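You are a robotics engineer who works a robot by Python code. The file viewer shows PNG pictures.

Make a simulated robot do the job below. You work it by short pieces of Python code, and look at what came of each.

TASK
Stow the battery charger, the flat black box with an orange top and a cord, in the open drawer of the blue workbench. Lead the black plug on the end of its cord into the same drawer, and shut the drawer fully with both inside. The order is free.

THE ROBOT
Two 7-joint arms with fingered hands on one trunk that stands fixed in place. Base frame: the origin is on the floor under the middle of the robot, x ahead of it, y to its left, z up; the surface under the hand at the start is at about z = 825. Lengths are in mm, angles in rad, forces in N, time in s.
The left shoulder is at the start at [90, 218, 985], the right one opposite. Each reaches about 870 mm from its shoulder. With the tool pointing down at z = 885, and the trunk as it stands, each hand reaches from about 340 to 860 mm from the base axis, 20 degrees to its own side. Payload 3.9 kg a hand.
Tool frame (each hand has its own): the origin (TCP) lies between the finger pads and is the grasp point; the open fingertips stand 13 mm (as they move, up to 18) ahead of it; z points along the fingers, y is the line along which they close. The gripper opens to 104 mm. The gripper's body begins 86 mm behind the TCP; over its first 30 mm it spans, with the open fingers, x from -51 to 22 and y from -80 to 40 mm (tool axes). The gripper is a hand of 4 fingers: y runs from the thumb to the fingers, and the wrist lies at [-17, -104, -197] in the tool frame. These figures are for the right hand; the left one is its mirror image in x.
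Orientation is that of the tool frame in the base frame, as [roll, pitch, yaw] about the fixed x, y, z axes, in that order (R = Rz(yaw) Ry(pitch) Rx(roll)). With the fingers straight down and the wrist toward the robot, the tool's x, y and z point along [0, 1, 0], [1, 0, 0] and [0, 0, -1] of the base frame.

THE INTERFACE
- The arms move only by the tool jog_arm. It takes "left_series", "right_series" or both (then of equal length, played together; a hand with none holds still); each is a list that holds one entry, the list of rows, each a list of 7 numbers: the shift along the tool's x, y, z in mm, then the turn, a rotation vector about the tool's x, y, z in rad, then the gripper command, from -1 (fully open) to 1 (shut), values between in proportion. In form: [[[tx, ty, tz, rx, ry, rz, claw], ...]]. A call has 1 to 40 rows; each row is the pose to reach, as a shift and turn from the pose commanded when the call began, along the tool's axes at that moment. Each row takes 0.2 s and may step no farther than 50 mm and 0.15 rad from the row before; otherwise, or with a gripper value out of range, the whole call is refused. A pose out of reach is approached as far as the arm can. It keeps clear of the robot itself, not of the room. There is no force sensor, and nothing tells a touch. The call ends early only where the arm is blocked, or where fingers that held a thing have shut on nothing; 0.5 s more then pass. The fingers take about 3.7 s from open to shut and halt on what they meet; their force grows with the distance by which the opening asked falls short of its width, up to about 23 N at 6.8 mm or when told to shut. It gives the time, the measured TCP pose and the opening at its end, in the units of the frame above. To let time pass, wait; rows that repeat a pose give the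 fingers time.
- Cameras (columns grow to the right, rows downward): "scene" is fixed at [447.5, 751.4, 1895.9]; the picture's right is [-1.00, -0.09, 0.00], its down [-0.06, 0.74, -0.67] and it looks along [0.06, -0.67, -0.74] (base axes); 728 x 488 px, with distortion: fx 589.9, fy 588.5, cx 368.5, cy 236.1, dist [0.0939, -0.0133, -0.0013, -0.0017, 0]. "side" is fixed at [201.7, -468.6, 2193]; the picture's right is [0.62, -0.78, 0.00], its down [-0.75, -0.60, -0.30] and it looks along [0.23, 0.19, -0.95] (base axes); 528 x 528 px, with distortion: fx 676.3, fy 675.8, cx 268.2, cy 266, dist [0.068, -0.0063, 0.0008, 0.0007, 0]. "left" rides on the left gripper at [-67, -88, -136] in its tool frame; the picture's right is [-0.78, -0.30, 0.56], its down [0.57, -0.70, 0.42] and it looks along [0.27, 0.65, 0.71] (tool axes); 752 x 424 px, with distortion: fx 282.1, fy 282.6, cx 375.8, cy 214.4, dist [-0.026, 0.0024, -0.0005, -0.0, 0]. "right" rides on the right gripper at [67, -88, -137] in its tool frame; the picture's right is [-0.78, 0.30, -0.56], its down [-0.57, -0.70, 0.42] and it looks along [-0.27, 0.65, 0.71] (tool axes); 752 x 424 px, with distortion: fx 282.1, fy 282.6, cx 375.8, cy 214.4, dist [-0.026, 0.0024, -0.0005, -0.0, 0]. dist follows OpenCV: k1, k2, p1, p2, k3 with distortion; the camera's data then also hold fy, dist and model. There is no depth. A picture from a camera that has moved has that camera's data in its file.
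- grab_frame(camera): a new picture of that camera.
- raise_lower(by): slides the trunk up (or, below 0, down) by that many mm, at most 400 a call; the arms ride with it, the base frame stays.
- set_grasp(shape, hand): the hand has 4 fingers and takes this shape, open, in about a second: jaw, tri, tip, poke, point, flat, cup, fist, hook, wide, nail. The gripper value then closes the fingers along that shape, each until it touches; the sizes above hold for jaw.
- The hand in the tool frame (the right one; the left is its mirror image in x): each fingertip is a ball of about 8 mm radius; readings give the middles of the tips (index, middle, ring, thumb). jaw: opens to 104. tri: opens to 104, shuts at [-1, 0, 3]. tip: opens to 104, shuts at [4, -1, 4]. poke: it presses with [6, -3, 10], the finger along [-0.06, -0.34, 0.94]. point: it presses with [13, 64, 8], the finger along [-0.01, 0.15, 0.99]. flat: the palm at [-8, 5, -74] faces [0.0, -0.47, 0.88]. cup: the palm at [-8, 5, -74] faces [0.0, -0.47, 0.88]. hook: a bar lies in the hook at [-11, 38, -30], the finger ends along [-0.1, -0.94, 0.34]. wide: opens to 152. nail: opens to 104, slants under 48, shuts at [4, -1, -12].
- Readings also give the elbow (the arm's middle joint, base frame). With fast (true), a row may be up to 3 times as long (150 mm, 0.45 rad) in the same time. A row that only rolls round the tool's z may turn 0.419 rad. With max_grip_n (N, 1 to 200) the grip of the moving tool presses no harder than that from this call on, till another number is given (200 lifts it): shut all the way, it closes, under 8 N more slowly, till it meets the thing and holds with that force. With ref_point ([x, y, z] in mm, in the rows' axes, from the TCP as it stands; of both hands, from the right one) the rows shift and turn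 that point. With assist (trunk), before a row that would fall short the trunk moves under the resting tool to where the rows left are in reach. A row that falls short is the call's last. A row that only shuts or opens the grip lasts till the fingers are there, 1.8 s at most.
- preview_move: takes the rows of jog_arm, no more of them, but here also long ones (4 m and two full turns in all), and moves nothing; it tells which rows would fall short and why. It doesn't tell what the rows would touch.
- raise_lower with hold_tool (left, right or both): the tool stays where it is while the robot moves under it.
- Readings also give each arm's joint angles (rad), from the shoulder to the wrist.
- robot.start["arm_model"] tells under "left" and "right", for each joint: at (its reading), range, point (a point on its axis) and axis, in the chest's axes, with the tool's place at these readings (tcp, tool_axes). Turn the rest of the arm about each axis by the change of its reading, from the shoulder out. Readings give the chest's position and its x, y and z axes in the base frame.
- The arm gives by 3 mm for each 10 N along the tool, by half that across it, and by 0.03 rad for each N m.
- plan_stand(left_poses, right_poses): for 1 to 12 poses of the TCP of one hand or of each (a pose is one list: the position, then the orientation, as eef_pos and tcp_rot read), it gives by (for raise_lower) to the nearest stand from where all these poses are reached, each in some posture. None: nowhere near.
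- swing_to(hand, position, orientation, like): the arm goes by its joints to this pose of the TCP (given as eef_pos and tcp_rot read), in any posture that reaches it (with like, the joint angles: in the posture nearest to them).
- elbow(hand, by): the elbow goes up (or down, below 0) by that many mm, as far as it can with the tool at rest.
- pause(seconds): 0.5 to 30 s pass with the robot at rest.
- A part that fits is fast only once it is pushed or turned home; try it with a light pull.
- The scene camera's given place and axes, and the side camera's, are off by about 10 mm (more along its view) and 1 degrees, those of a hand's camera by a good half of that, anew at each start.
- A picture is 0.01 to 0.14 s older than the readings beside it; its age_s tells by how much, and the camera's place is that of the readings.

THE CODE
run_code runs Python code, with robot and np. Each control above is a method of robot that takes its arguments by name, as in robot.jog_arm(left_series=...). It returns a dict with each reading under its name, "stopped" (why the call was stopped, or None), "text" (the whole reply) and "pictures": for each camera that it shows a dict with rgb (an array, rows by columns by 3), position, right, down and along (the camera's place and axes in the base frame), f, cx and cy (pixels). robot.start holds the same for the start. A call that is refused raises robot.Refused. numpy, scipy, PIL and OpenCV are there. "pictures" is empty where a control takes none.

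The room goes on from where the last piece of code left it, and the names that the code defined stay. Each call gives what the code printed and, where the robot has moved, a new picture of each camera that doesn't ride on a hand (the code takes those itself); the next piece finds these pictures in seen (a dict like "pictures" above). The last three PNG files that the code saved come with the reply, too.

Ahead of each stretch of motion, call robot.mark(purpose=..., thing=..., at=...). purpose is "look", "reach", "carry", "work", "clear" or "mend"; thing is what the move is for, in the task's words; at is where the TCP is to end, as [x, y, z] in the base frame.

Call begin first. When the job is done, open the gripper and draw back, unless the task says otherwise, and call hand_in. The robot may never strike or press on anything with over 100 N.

Request:
begin()

```text
The code runs in /workdir/runs/start0.
t: 0.0
left_eef_pos: [582.4, 137.2, 1071.3]
left_tcp_rot: [3.141, 0.0, 1.57]
left_finger_gap: 103.6
left_shape: jaw
left_fingertips: [[-11.9, 58.8, 2.6], [11.1, 60.5, 4.0], [34.9, 59.2, -0.3], [0.0, -60.1, 1.1]]
left_joint angles: [1.395, 0.817, -0.466, 1.784, 1.07, -2.011, 0.915]
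left_elbow: [348.7, 348.9, 1003.3]
right_eef_pos: [435.7, -296.2, 1113.8]
right_tcp_rot: [-3.14, 0.002, 1.573]
right_finger_gap: 103.6
right_shape: jaw
right_fingertips: [[11.7, 58.8, 3.0], [-11.1, 60.0, 4.2], [-34.8, 59.3, -0.2], [-0.2, -60.2, 1.1]]
right_joint angles: [0.255, 2.11, 0.422, 1.656, -1.117, 1.51, -2.786]
right_elbow: [81.0, -461.8, 1134.3]
trunk travel left (down, up): [-421.0, 519.0]
chest position: [-0.7, -0.7, 968.3]
chest axes: [[1.0, 0.0, -0.0002], [0.0, 1.0, 0.0001], [0.0002, -0.0001, 1.0]]
at 0 s; pictures: scene, side
```

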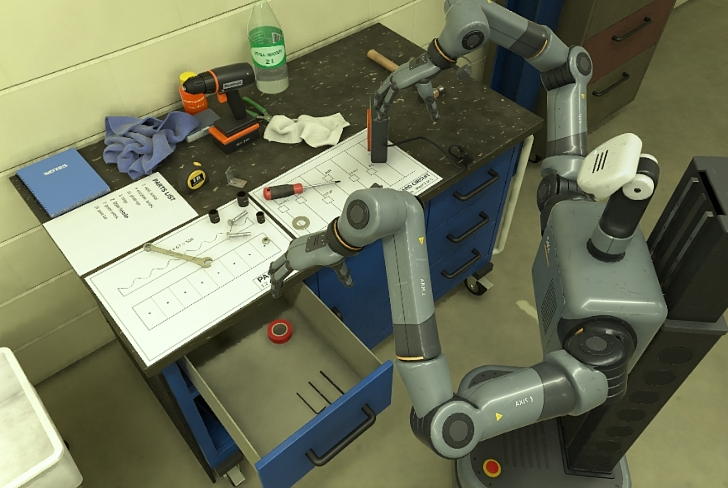

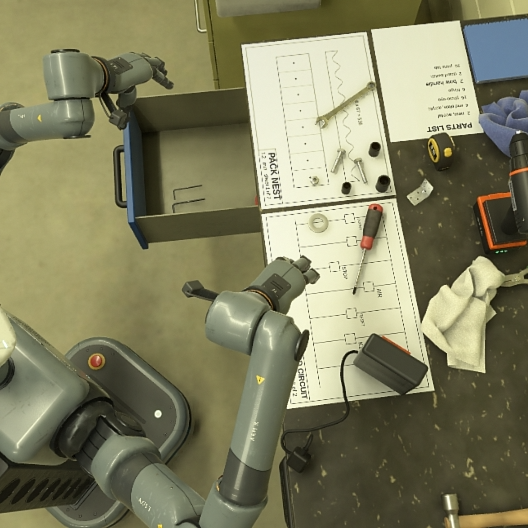

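```python
import cv2, json
from PIL import Image
print(robot.start.keys())
for k,v in robot.start.items():
    if k!='pictures': print(k, v)
P0=robot.start['pictures']
for c,p in P0.items():
    print(c,{k:v for k,v in p.items() if k!='rgb'})
def save(p,name,box=None,s=2):
    im=Image.fromarray(np.asarray(p['rgb']).astype('uint8'))
    if box: im=im.crop(box)
    im=im.resize((int(im.width*s),int(im.height*s)),Image.BICUBIC)
    im.save(name)
save(P0['scene'],'a.png',None,2)
save(P0['side'],'b.png',None,2)
```

```text
dict_keys(['stopped', 'text', 't', 'left_eef_pos', 'left_tcp_rot', 'left_finger_gap', 'left_shape', 'left_fingertips', 'left_joint angles', 'left_elbow', 'right_eef_pos', 'right_tcp_rot', 'right_finger_gap', 'right_shape', 'right_fingertips', 'right_joint angles', 'right_elbow', 'trunk travel left (down, up)', 'chest position', 'chest axes', 'pictures', 'arm_model'])
stopped None
text t: 0.0
left_eef_pos: [582.4, 137.2, 1071.3]
left_tcp_rot: [3.141, 0.0, 1.57]
left_finger_gap: 103.6
left_shape: jaw
left_fingertips: [[-11.9, 58.8, 2.6], [11.1, 60.5, 4.0], [34.9, 59.2, -0.3], [0.0, -60.1, 1.1]]
left_joint angles: [1.395, 0.817, -0.466, 1.784, 1.07, -2.011, 0.915]
left_elbow: [348.7, 348.9, 1003.3]
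right_eef_pos: [435.7, -296.2, 1113.8]
right_tcp_rot: [-3.14, 0.002, 1.573]
right_finger_gap: 103.6
right_shape: jaw
right_fingertips: [[11.7, 58.8, 3.0], [-11.1, 60.0, 4.2], [-34.8, 59.3, -0.2], [-0.2, -60.2, 1.1]]
right_joint angles: [0.255, 2.11, 0.422, 1.656, -1.117, 1.51, -2.786]
right_elbow: [81.0, -461.8, 1134.3]
trunk travel left (down, up): [-421.0, 519.0]
chest position: [-0.7, -0.7, 968.3]
chest axes: [[1.0, 0.0, -0.0002], [0.0, 1.0, 0.0001], [0.0002, -0.0001, 1.0]]
t 0.0
left_eef_pos [582.4, 137.2, 1071.3]
left_tcp_rot [3.141, 0.0, 1.57]
left_finger_gap 103.6
left_shape jaw
left_fingertips [[-11.9, 58.8, 2.6], [11.1, 60.5, 4.0], [34.9, 59.2, -0.3], [0.0, -60.1, 1.1]]
left_joint angles [1.395, 0.817, -0.466, 1.784, 1.07, -2.011, 0.915]
left_elbow [348.7, 348.9, 1003.3]
right_eef_pos [435.7, -296.2, 1113.8]
right_tcp_rot [-3.14, 0.002, 1.573]
right_finger_gap 103.6
right_shape jaw
right_fingertips [[11.7, 58.8, 3.0], [-11.1, 60.0, 4.2], [-34.8, 59.3, -0.2], [-0.2, -60.2, 1.1]]
right_joint angles [0.255, 2.11, 0.422, 1.656, -1.117, 1.51, -2.786]
right_elbow [81.0, -461.8, 1134.3]
trunk travel left (down, up) [-421.0, 519.0]
chest position [-0.7, -0.7, 968.3]
chest axes [[1.0, 0.0, -0.0002], [0.0, 1.0, 0.0001], [0.0002, -0.0001, 1.0]]
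arm_model {'left': {'at': [1.39382, 0.81734, -0.46513, 1.7839, 1.06989, -2.0101, 0.91368], 'range': [[-1.15192, 2.96706], [-0.40143, 2.56563], [-2.56563, 2.56563], [0.03491, 2.51327], [-2.86234, 2.86234], [-2.00713, 2.00713], [-3.00197, 3.00197]], 'point': [[69.8, 153.6, 0.1], [90.1, 218.1, 16.2], [164.3, 263.0, 16.2], [348.7, 349.3, 36.8], [396.2, 282.4, 114.4], [478.3, 154.0, 299.6], [511.4, 154.0, 255.7]], 'axis': [[0.0, -0.9554, -0.2955], [0.1759, -0.2908, 0.9405], [-0.8555, -0.5177, -0.0001], [0.3563, -0.5886, -0.7257], [-0.1861, 0.7163, -0.6725], [-0.6321, -0.6113, -0.4762], [-0.6017, -0.0002, 0.7987]], 'slides': [False, False, False, False, False, False, False], 'tcp': [582.7, 137.2, 103.1], 'tool_axes': [[-0.0006, 1.0, -0.0003], [1.0, 0.0006, -0.0002], [-0.0002, -0.0003, -1.0]]}, 'right': {'at': [0.25534, 2.11045, 0.42272, 1.65649, -1.11666, 1.50971, -2.78642], 'range': [[-1.15192, 2.96706], [-0.40143, 2.56563], [-2.56563, 2.56563], [0.03491, 2.51327], [-2.86234, 2.86234], [-2.00713, 2.00713], [-3.00197, 3.00197]], 'point': [[69.8, -153.5, 0.1], [75.0, -222.8, 0.7], [69.8, -297.4, 44.7], [81.0, -463.3, 163.9], [166.7, -450.2, 236.4], [331.2, -311.9, 342.8], [364.3, -311.9, 298.9]], 'axis': [[0.0, -0.9553, 0.2956], [-0.9675, -0.0746, -0.2414], [-0.06, -0.8601, 0.5065], [-0.6208, 0.4295, 0.6558], [0.7839, 0.3478, 0.5143], [-0.2788, 0.9374, -0.2089], [0.6016, 0.001, -0.7988]], 'slides': [False, False, False, False, False, False, False], 'tcp': [435.6, -294.9, 146.2], 'tool_axes': [[-0.001, 1.0, 0.0004], [1.0, 0.001, -0.0002], [-0.0002, 0.0004, -1.0]]}}
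scene {'position': array([ 447.5,  751.4, 1895.9]), 'right': array([-0.9964, -0.0852,  0.    ]), 'down': array([-0.0635,  0.7417, -0.6678]), 'along': array([ 0.0569, -0.6653, -0.7444]), 'f': 589.9, 'cx': 368.5, 'cy': 236.1, 'fy': 588.5, 'dist': array([ 0.0939, -0.0133, -0.0013, -0.0017,  0.    ]), 'model': 'radial', 'age_s': 0.114}
right {'position': array([ 347.2, -229.5, 1252.6]), 'right': array([ 0.2974, -0.7757,  0.5566]), 'down': array([-0.7008, -0.5732, -0.4245]), 'along': array([ 0.6484, -0.2638, -0.7142]), 'f': 282.1, 'cx': 375.8, 'cy': 214.4, 'fy': 282.6, 'dist': array([-0.026 ,  0.0024, -0.0005, -0.    ,  0.    ]), 'model': 'radial', 'age_s': 0.026}
left {'position': array([ 495.5,   69.6, 1209.4]), 'right': array([-0.2967, -0.7755, -0.5573]), 'down': array([-0.7018,  0.5729, -0.4235]), 'along': array([ 0.6476,  0.2654, -0.7143]), 'f': 282.1, 'cx': 375.8, 'cy': 214.4, 'fy': 282.6, 'dist': array([-0.026 ,  0.0024, -0.0005, -0.    ,  0.    ]), 'model': 'radial', 'age_s': 0.042}
side {'position': array([ 201.7, -468.6, 2193. ]), 'right': array([ 0.6237, -0.7817,  0.    ]), 'down': array([-0.7464, -0.5955, -0.2971]), 'along': array([ 0.2323,  0.1853, -0.9548]), 'f': 676.3, 'cx': 268.2, 'cy': 266.0, 'fy': 675.8, 'dist': array([ 0.068 , -0.0063,  0.0008,  0.0007,  0.    ]), 'model': 'radial', 'age_s': 0.073}
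at 0 s; pictures: a.png, b.png
```

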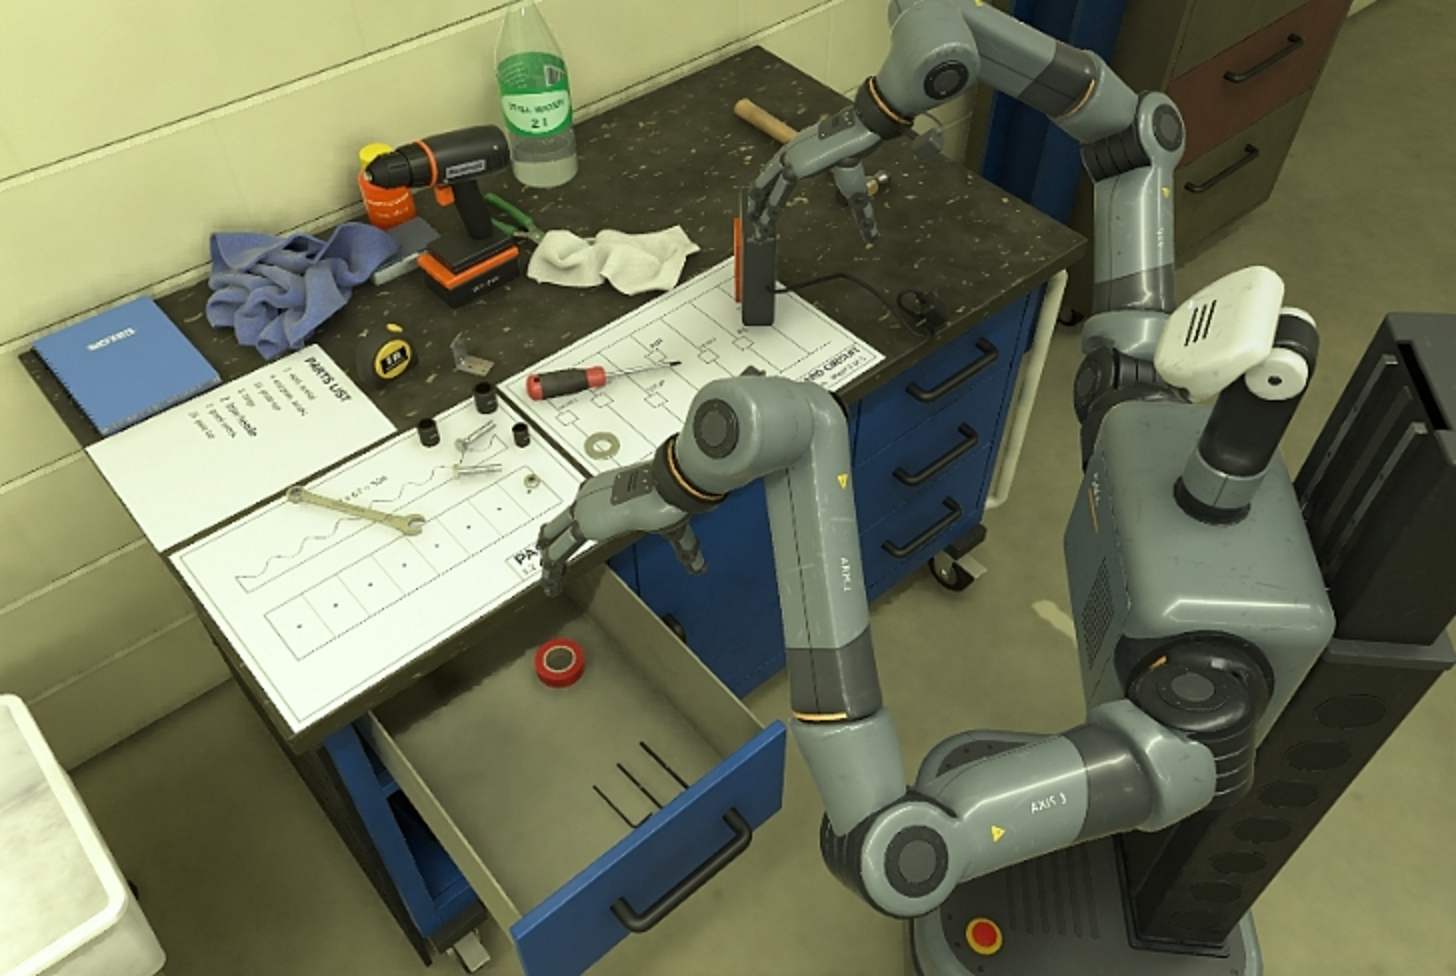

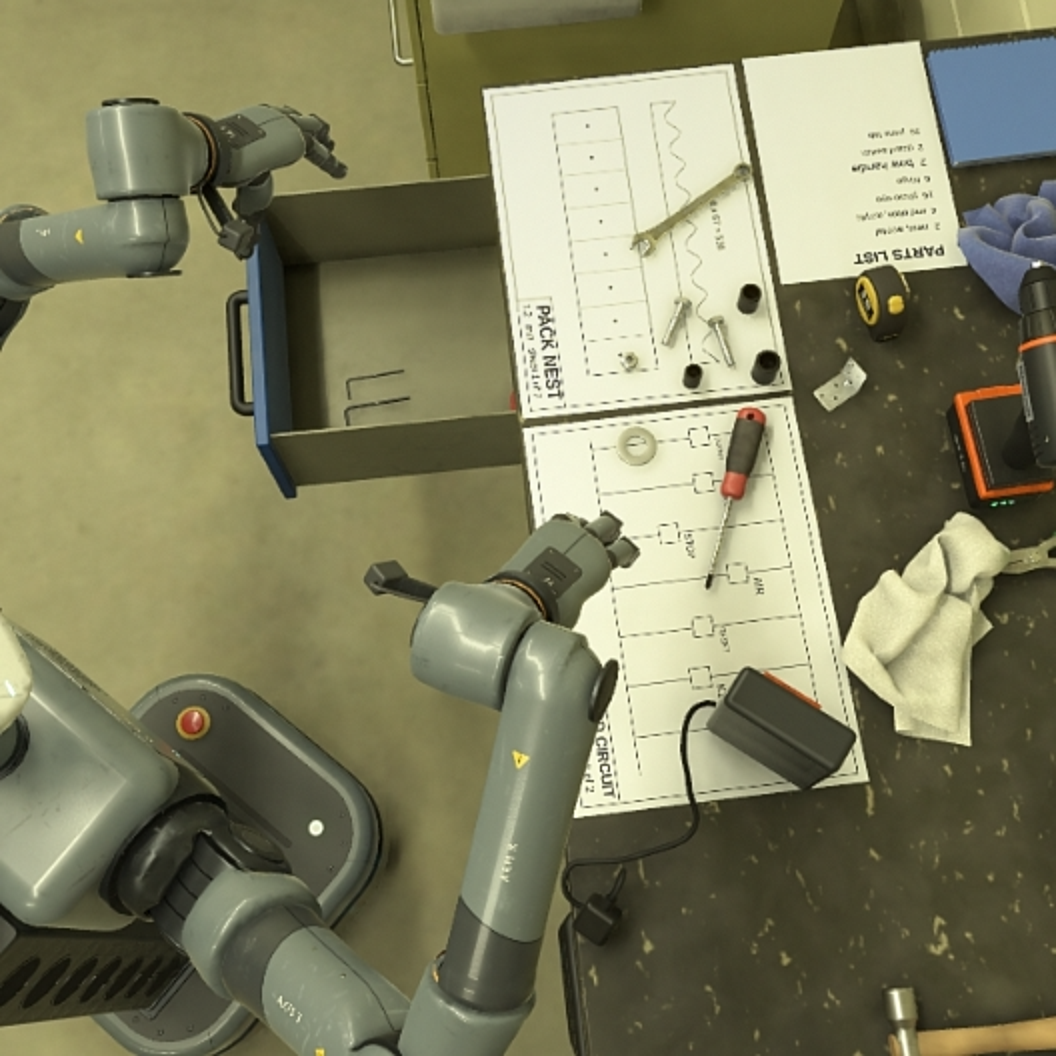

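```python
save(P0['right'],'a.png',None,2)
save(P0['left'],'b.png',None,2)
save(P0['side'],'c.png',(260,310,460,500),6)
```

```text
at 0 s; pictures: a.png, b.png, c.png
```

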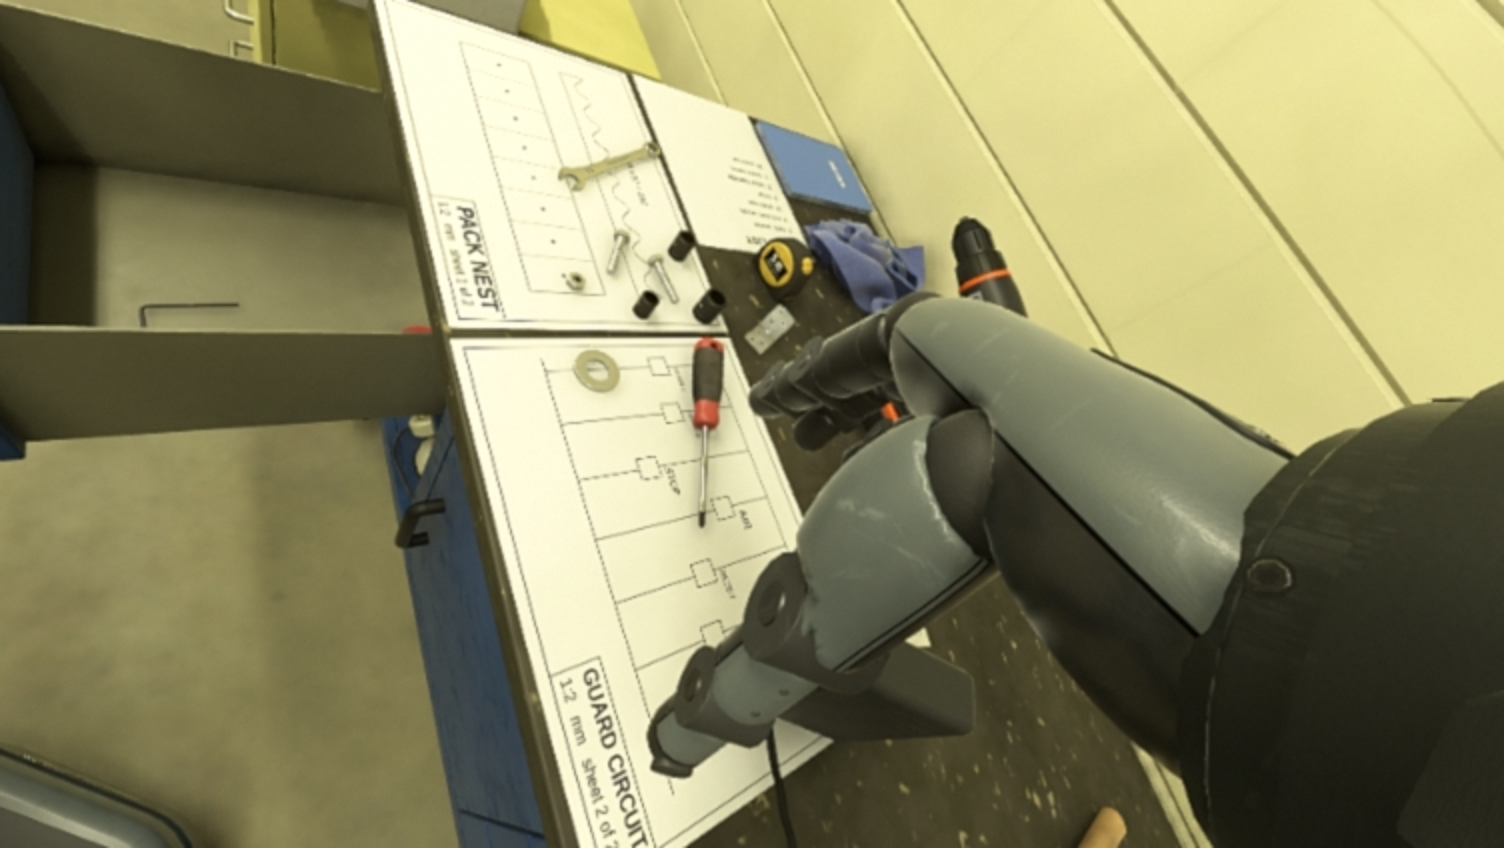

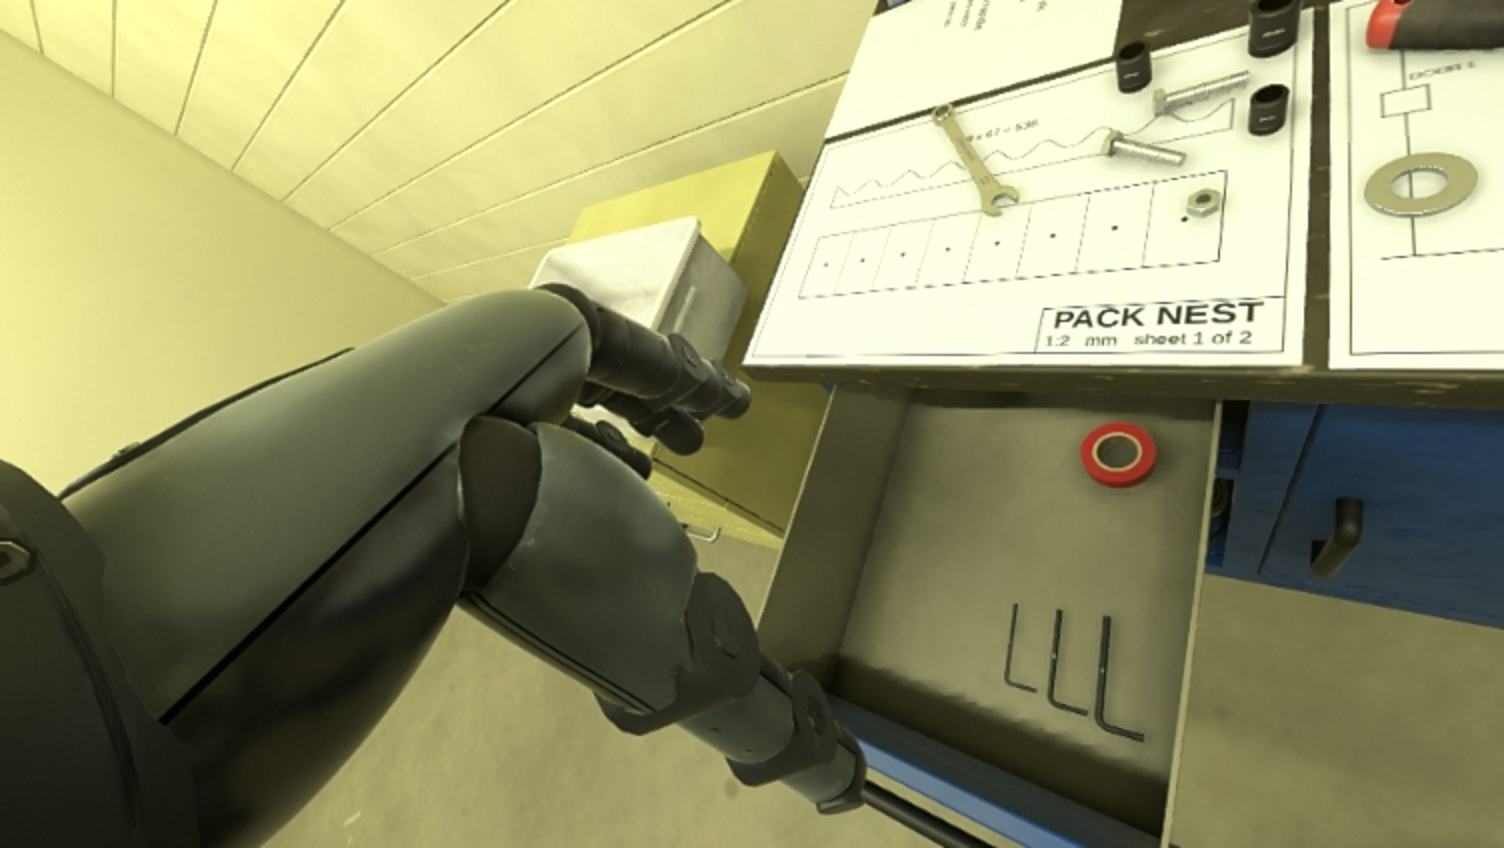

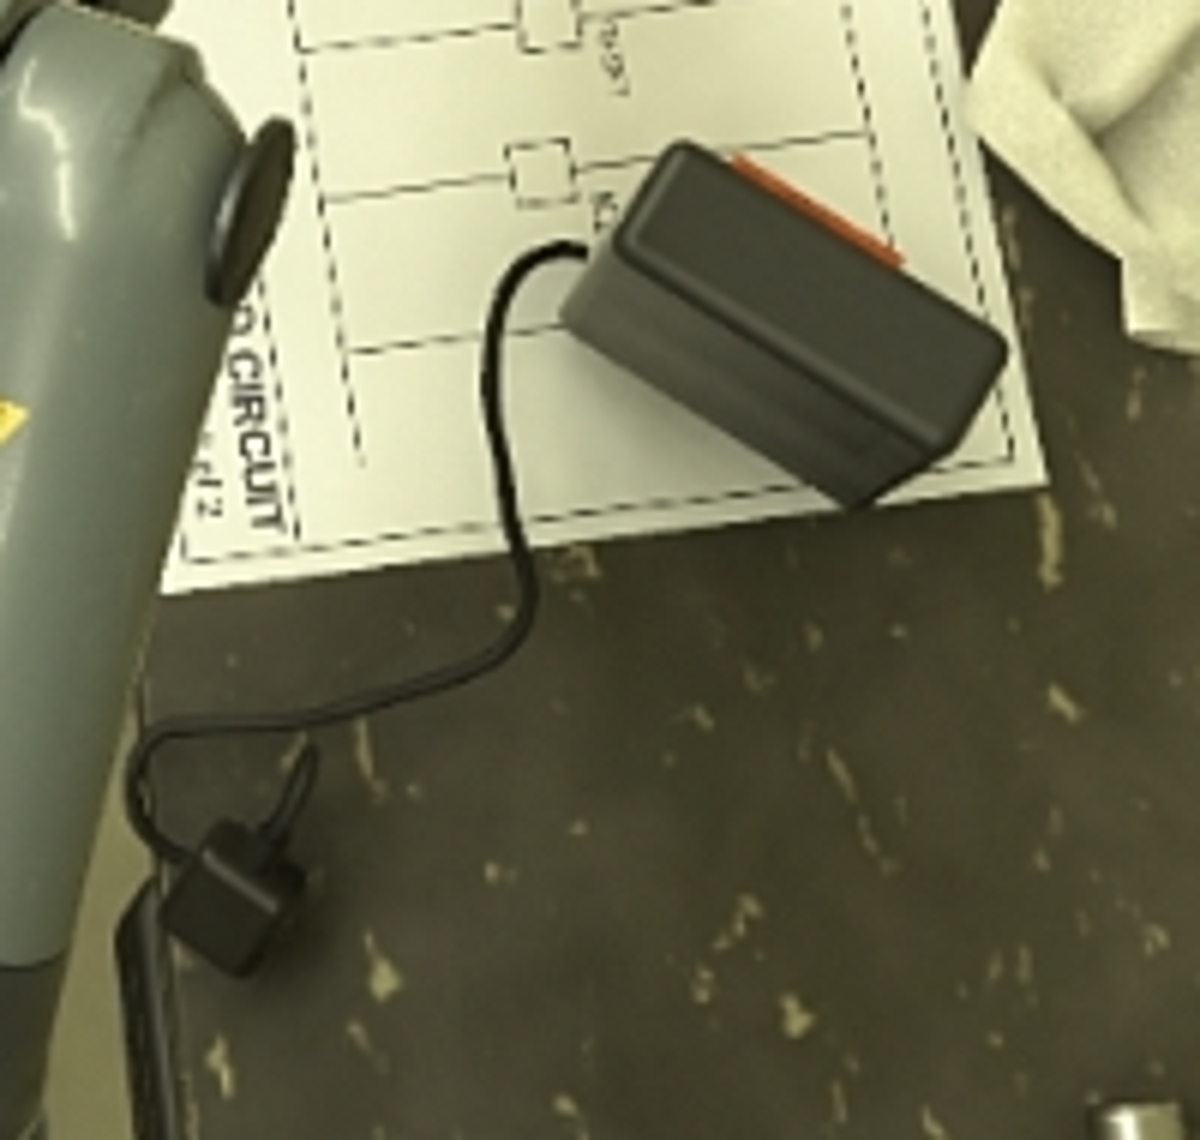

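```python
def avg(cam,n=8):
    ps=[robot.grab_frame(camera=cam)['pictures'][cam] for i in range(n)]
    p=dict(ps[-1]); p['rgb']=np.mean([q['rgb'].astype(float) for q in ps],0); return p
def saveg(p,name,box=None,s=2,g=1.0):
    a=(np.clip(np.asarray(p['rgb'],float)/255,0,1)**g*255).astype('uint8')
    save({'rgb':a},name,box,s)
A={c:avg(c,6) for c in ['scene','side','left','right']}
saveg(A['scene'],'a.png',(350,85,490,185),9,0.6)
saveg(A['side'],'b.png',(270,410,350,490),12,0.6)
saveg(A['scene'],'c.png',(140,260,420,488),5,0.8)
```

```text
at 0 s; pictures: a.png, b.png, c.png
```

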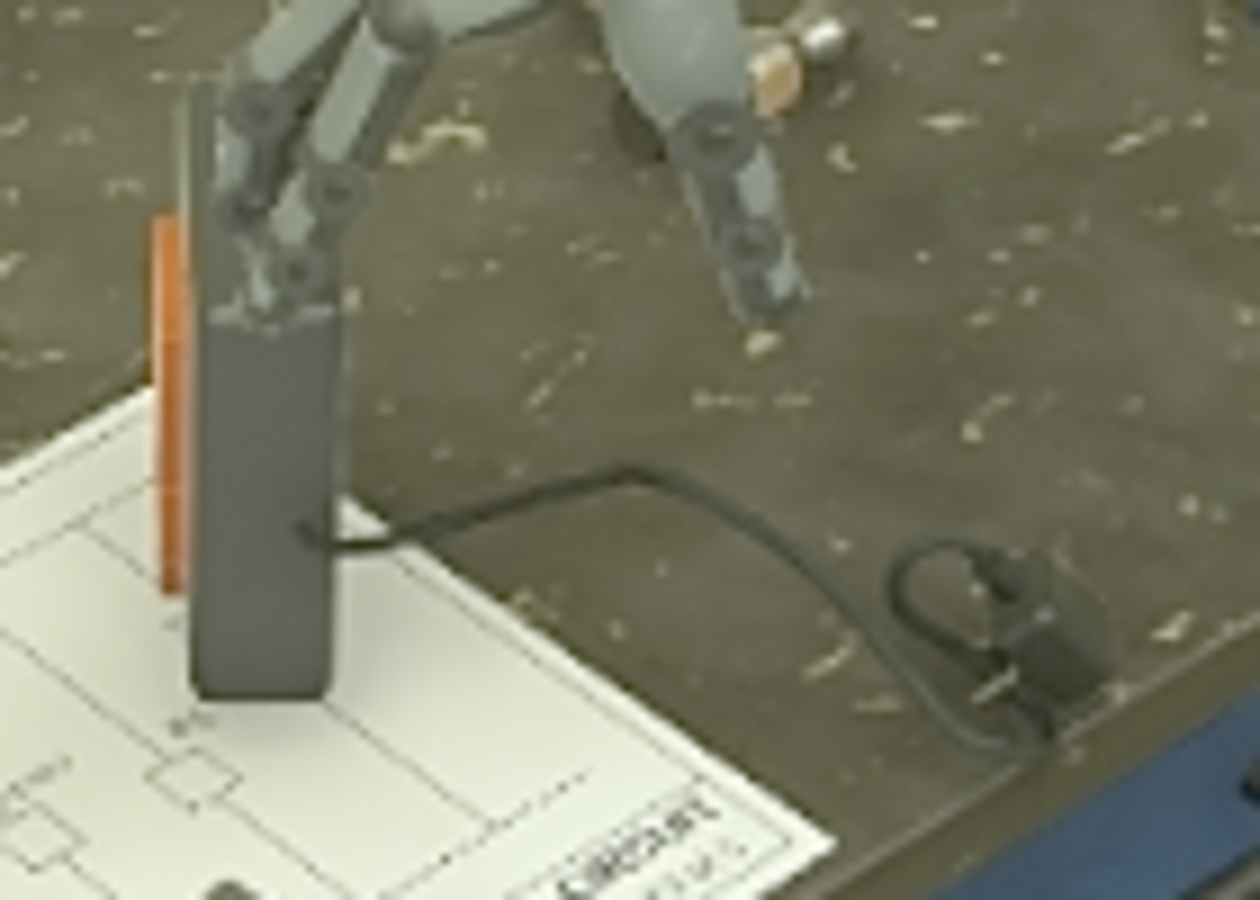

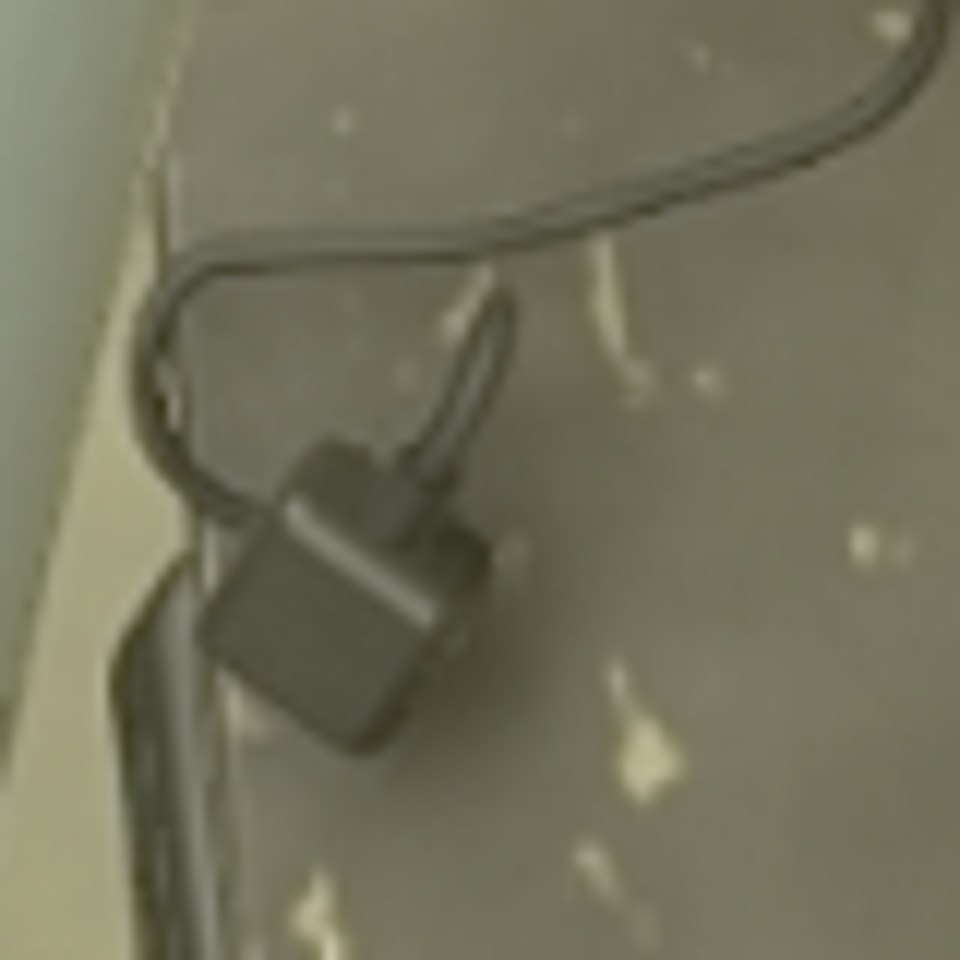

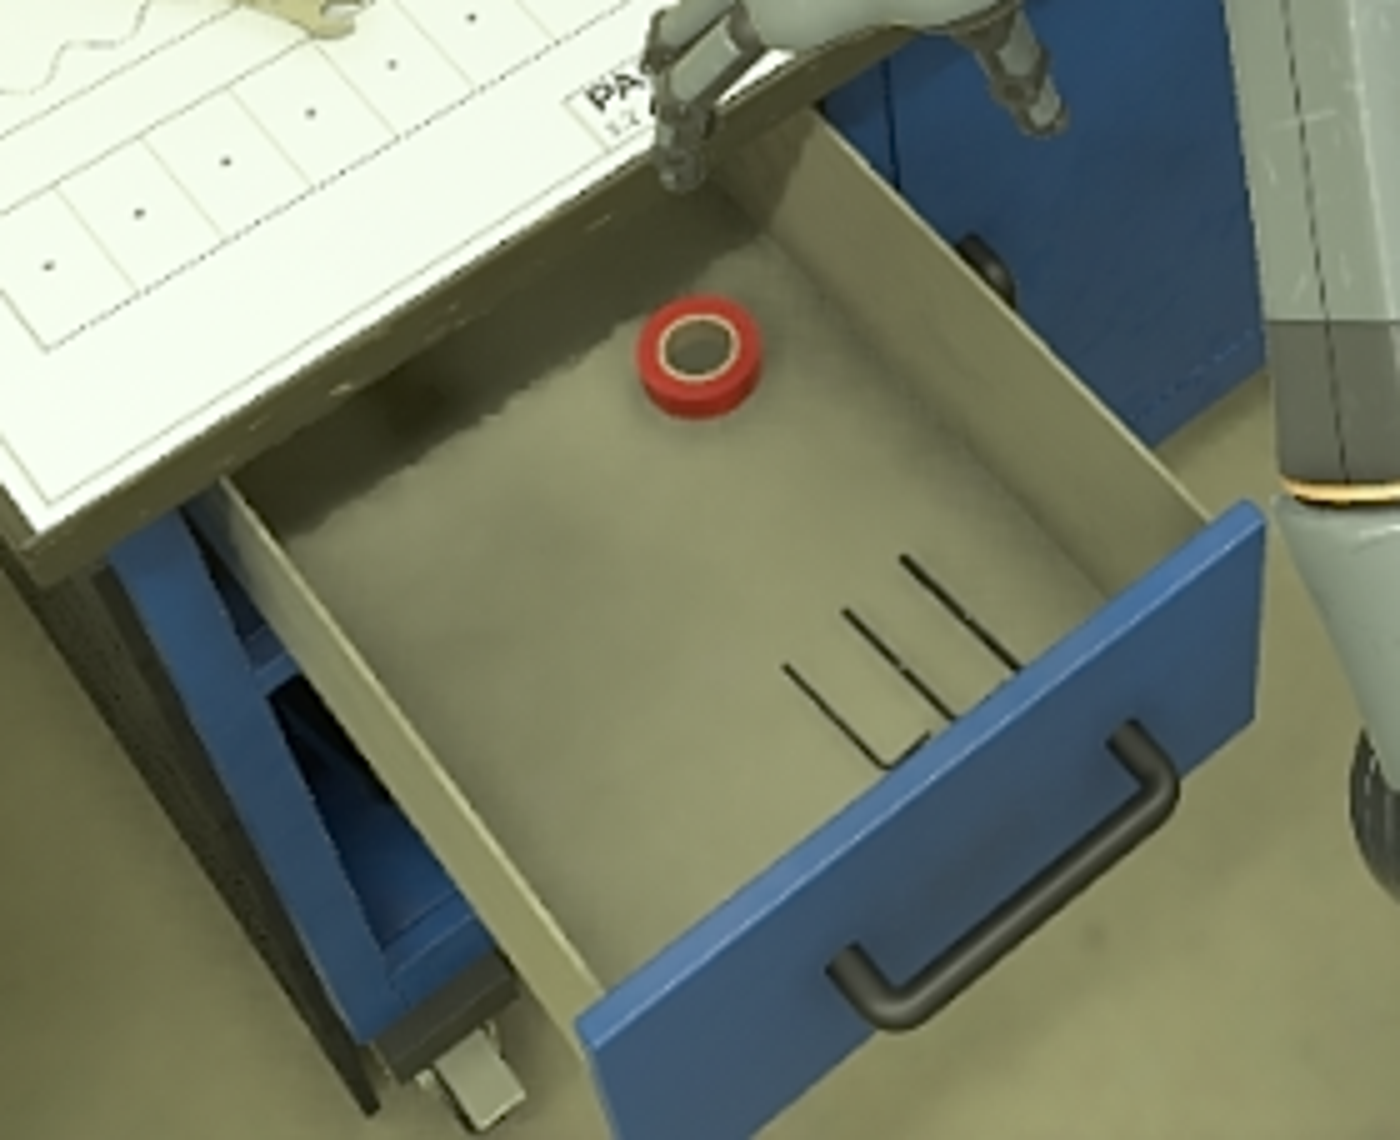

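```python
from scipy.spatial.transform import Rotation as Rot
from scipy.optimize import least_squares
np.set_printoptions(precision=1,suppress=True,linewidth=150)
CORR={c:np.zeros(6) for c in ['scene','side','left','right']}
for c in A: A[c]['cam']=c
def campose(p,d=None):
    if d is None: d=CORR[p['cam']]
    R=np.array([p['right'],p['down'],p['along']],float).T
    U,S,Vt=np.linalg.svd(R);R=U@Vt
    return np.array(p['position'])+R@d[:3], R@Rot.from_rotvec(d[3:]).as_matrix()
def Kd(p): return np.array([[p['f'],0,p['cx']],[0,p['fy'],p['cy']],[0,0,1.]]),np.array(p['dist'],float)
def proj(p,X,d=None):
    o,R=campose(p,d);K,D=Kd(p)
    Xc=(np.atleast_2d(np.array(X,float))-o)@R
    return cv2.projectPoints(Xc,np.zeros(3),np.zeros(3),K,D)[0].reshape(-1,2)
def ray(p,uv,d=None):
    o,R=campose(p,d);K,D=Kd(p)
    n=cv2.undistortPoints(np.array(uv,float).reshape(1,1,2),K,D).ravel()
    v=R@np.array([n[0],n[1],1]);return o,v/np.linalg.norm(v)
def onz(p,uv,z):
    o,v=ray(p,uv);return o+v*(z-o[2])/v[2]
def tri(obs):
    M=np.zeros((3,3));b=np.zeros(3);rs=[]
    for p,uv in obs:
        o,v=ray(p,uv);Q=np.eye(3)-np.outer(v,v);M+=Q;b+=Q@o;rs.append((o,Q))
    X=np.linalg.solve(M,b);return X,np.array([np.linalg.norm(Q@(X-o)) for o,Q in rs])
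def px(X,Y,s=2,x0=0,y0=0): return (x0+X/s-0.5,y0+Y/s-0.5)
pts={
'washer':dict(scene=(602,445),side=(636,445),right=(596,370),left=(1420,183)),
'pnFL':dict(scene=(297,733),side=(483,89),left=(744,364)),
'pnFR':dict(side=(523,418),right=(449,328),left=(1302,364)),
'gcFL':dict(side=(524,428),right=(450,339),left=(1330,368)),
'd1':dict(scene=(299,626),side=(587,126),right=(499,64),left=(826,264)),
'd2':dict(scene=(335,605),side=(591,157),right=(507,91),left=(862,260)),
'd3':dict(scene=(370,584),side=(596,189),right=(515,118),left=(903,254)),
'd4':dict(scene=(404,565),side=(600,221),right=(524,147),left=(948,249)),
'd5':dict(scene=(437,545),side=(605,254),right=(533,178),left=(997,243)),
'd6':dict(scene=(468,527),side=(610,287),right=(543,209),left=(1053,235)),
'd7':dict(scene=(499,509),side=(615,321),right=(553,241),left=(1115,227)),
'gcFR':dict(scene=(886,357),side=(573,818)),
'sdtip':dict(scene=(680,363),side=(708,588),right=(701,526)),
'pnBL':dict(scene=(168,556),side=(733,65),right=(627,74),left=(824,144)),
'key1':dict(scene=(594,786),side=(404,371),right=(239,304),left=(1015,603)),
'key1b':dict(scene=(634,827),side=(347,381),right=(142,306),left=(1007,683)),
'key2':dict(scene=(618,764),side=(410,398),left=(1059,610)),
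'dfR':dict(scene=(781,720),side=(268,444)),
'plBR':dict(scene=(396,429),side=(780,284),right=(697,245)),
}
for n,o in pts.items():
    X,e=tri([(A[c],px(*uv)) for c,uv in o.items()]);print(n,X,e)
```

```text
washer [ 685.3 -226.   829.4] [15.6  7.7  8.   2.2]
pnFL [927.6 188.8 827. ] [10.7  7.2  5.2]
pnFR [ 628.5 -110.2  826. ] [1.9 2.  3.5]
gcFL [ 619.9 -117.5  825.6] [1.2 1.3 2.5]
d1 [968.2  64.  822.3] [14.1  7.9  8.2  3.9]
d2 [939.   34.3 822.1] [14.5  8.   8.2  3.7]
d3 [909.2   3.8 822.8] [14.8  8.   8.4  2.7]
d4 [879.6 -26.  822.5] [14.6  8.1  7.7  1.7]
d5 [849.9 -56.4 822.6] [15.2  8.   8.3  1.9]
d6 [821.  -86.7 822.7] [15.1  8.4  8.   1. ]
d7 [ 791.1 -116.7  823.5] [15.1  8.5  7.7  0.9]
gcFR [ 337.8 -417.6  833.7] [13.6 13.6]
sdtip [ 607.5 -380.8  829. ] [15.6  9.8  6.5]
pnBL [1143.3  -18.4  821.3] [13.4 10.2  8.8  6.8]
key1 [659.3 110.1 598.6] [15.1  6.1  5.8  4.1]
key1b [602.7 156.7 600.1] [16.6  6.1  5.4  5.9]
key2 [636.4  79.7 602.3] [13.3  7.9  5.8]
dfR [448.3 104.5 778.9] [8.6 8.6]
plBR [ 945.3 -232.8  819.6] [18.3  9.3  9.5]
at 0 s; pictures: none, as the robot has not moved
```

```python
cams=['scene','side','left','right']
flat=['pnFL','pnFR','gcFL','d1','d2','d3','d4','d5','d6','d7','gcFR','pnBL','plBR']
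OBS={n:[(A[c],px(*uv)) for c,uv in o.items()] for n,o in pts.items()}
KNOWN=[]
def BA():
    names=list(OBS)
    X0=np.array([tri(OBS[n])[0] for n in names])
    def f(x):
        D={c:x[6*i:6*i+6] for i,c in enumerate(cams)};zt=x[24];X=x[25:].reshape(-1,3);r=[]
        for c in cams:
            k=1 if c in('scene','side') else .55
            r+=list(D[c][:3]/(np.array([6,6,12])*k))+list(D[c][3:]/(0.011*k))
        r.append((zt-825)/4)
        for n,Y in zip(names,X):
            for p,uv in OBS[n]: r+=list((proj(p,Y,D[p['cam']])[0]-uv)/0.6)
            if n in flat: r.append((Y[2]-zt)/0.5)
        for p,uv,Y,sg in KNOWN: r+=list((proj(p,Y,D[p['cam']])[0]-uv)/sg)
        return np.array(r)
    s=least_squares(f,np.r_[np.concatenate([CORR[c] for c in cams]),825,X0.ravel()],x_scale='jac',loss='soft_l1')
    for i,c in enumerate(cams): CORR[c]=s.x[6*i:6*i+6];print(c,CORR[c][:3],np.degrees(CORR[c][3:]).round(2).tolist())
    print('zt',s.x[24],'cost',s.cost)
    for n in names: print(n,*tri(OBS[n]))
BA()
S=robot.start
def pose(r,h): return np.array(r[h+'_eef_pos'],float),Rot.from_euler('xyz',r[h+'_tcp_rot']).as_matrix()
def tips(r,h):
    o,R=pose(r,h);return o+np.array(r[h+'_fingertips'])@R.T
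def overlay(p,Xs,name,box=None,s=2,g=1.0,rad=None,lines=[]):
    a=(np.clip(np.asarray(p['rgb'],float)/255,0,1)**g*255).astype('uint8')
    im=Image.fromarray(a)
    if box is None: box=(0,0,im.width,im.height)
    im=im.crop(box);im=np.array(im.resize((int(im.width*s),int(im.height*s)),Image.BICUBIC))
    def T(X):
        uv=proj(p,X)[0];return (int(round((uv[0]+.5-box[0])*s)),int(round((uv[1]+.5-box[1])*s)))
    for X in Xs:
        cv2.circle(im,T(X),2,(255,0,0),-1)
        if rad:
            o,R=campose(p);cv2.circle(im,T(X),int(rad*p['f']/((X-o)@R[:,2])*s),(255,0,255),1)
    for L in lines:
        for a,b in zip(L[:-1],L[1:]):
            q=[T(np.array(a)*(1-t)+np.array(b)*t) for t in np.linspace(0,1,8)]
            for u,v in zip(q[:-1],q[1:]): cv2.line(im,u,v,(0,255,255),1)
    Image.fromarray(im).save(name)
T=np.r_[tips(S,'left'),tips(S,'right')]
overlay(A['scene'],T,'a.png',(250,70,470,320),5,0.7,8)
overlay(A['side'],T,'b.png',(90,30,340,320),4,0.7,8)
overlay(A['right'],T[4:],'c.png',(280,130,560,424),4,0.7,8)
```

```text
scene [ 0.9  2.8 -0.8] [-0.31, 0.66, -0.09]
side [ 1.9 -0.2  0.6] [0.15, -0.04, -0.49]
left [1.7 1.  6.3] [-0.02, 0.14, 0.36]
right [ 1.2 -1.2 -8. ] [0.22, 0.22, -0.06]
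zt 825.7849945573982 cost 11.725502526973491
washer [ 681.1 -221.7  829.1] [0.3 0.4 0.3 0.4]
pnFL [920.6 191.1 825.5] [0.4 1.6 1.3]
pnFR [ 630.1 -107.   825.9] [0.5 0.6 0.5]
gcFL [ 621.6 -114.2  825.1] [0.5 0.3 0.5]
d1 [959.7  66.8 826.2] [0.2 0.1 0.3 0.2]
d2 [930.7  37.4 825.9] [0.4 0.3 0.3 0.3]
d3 [901.3   7.2 826.5] [0.5 0.2 0.5 0.2]
d4 [872.1 -22.3 826. ] [0.3 0.3 0.2 0.5]
d5 [842.8 -52.4 825.9] [0.7 0.2 0.5 0.6]
d6 [814.4 -82.4 825.6] [0.4 0.4 0.2 0.3]
d7 [ 785.  -112.3  825.9] [0.3 0.5 0.2 0.3]
gcFR [ 330.9 -415.3  825.9] [0.5 0.5]
sdtip [ 602.8 -377.6  829.1] [1.3 0.3 1.3]
pnBL [1132.5  -15.2  825.6] [1.2 0.5 1.4 1.3]
key1 [655.3 114.  598.1] [0.6 0.5 0.2 0.7]
key1b [599.2 160.9 598.2] [1.4 0.6 0.2 0.9]
key2 [631.5  83.7 597.6] [0.6 0.5 0.5]
dfR [441.1 109.2 773.1] [0.8 0.8]
plBR [ 937.  -227.8  824.8] [1.5 0.2 1.3]
at 0 s; pictures: a.png, b.png, c.png
```

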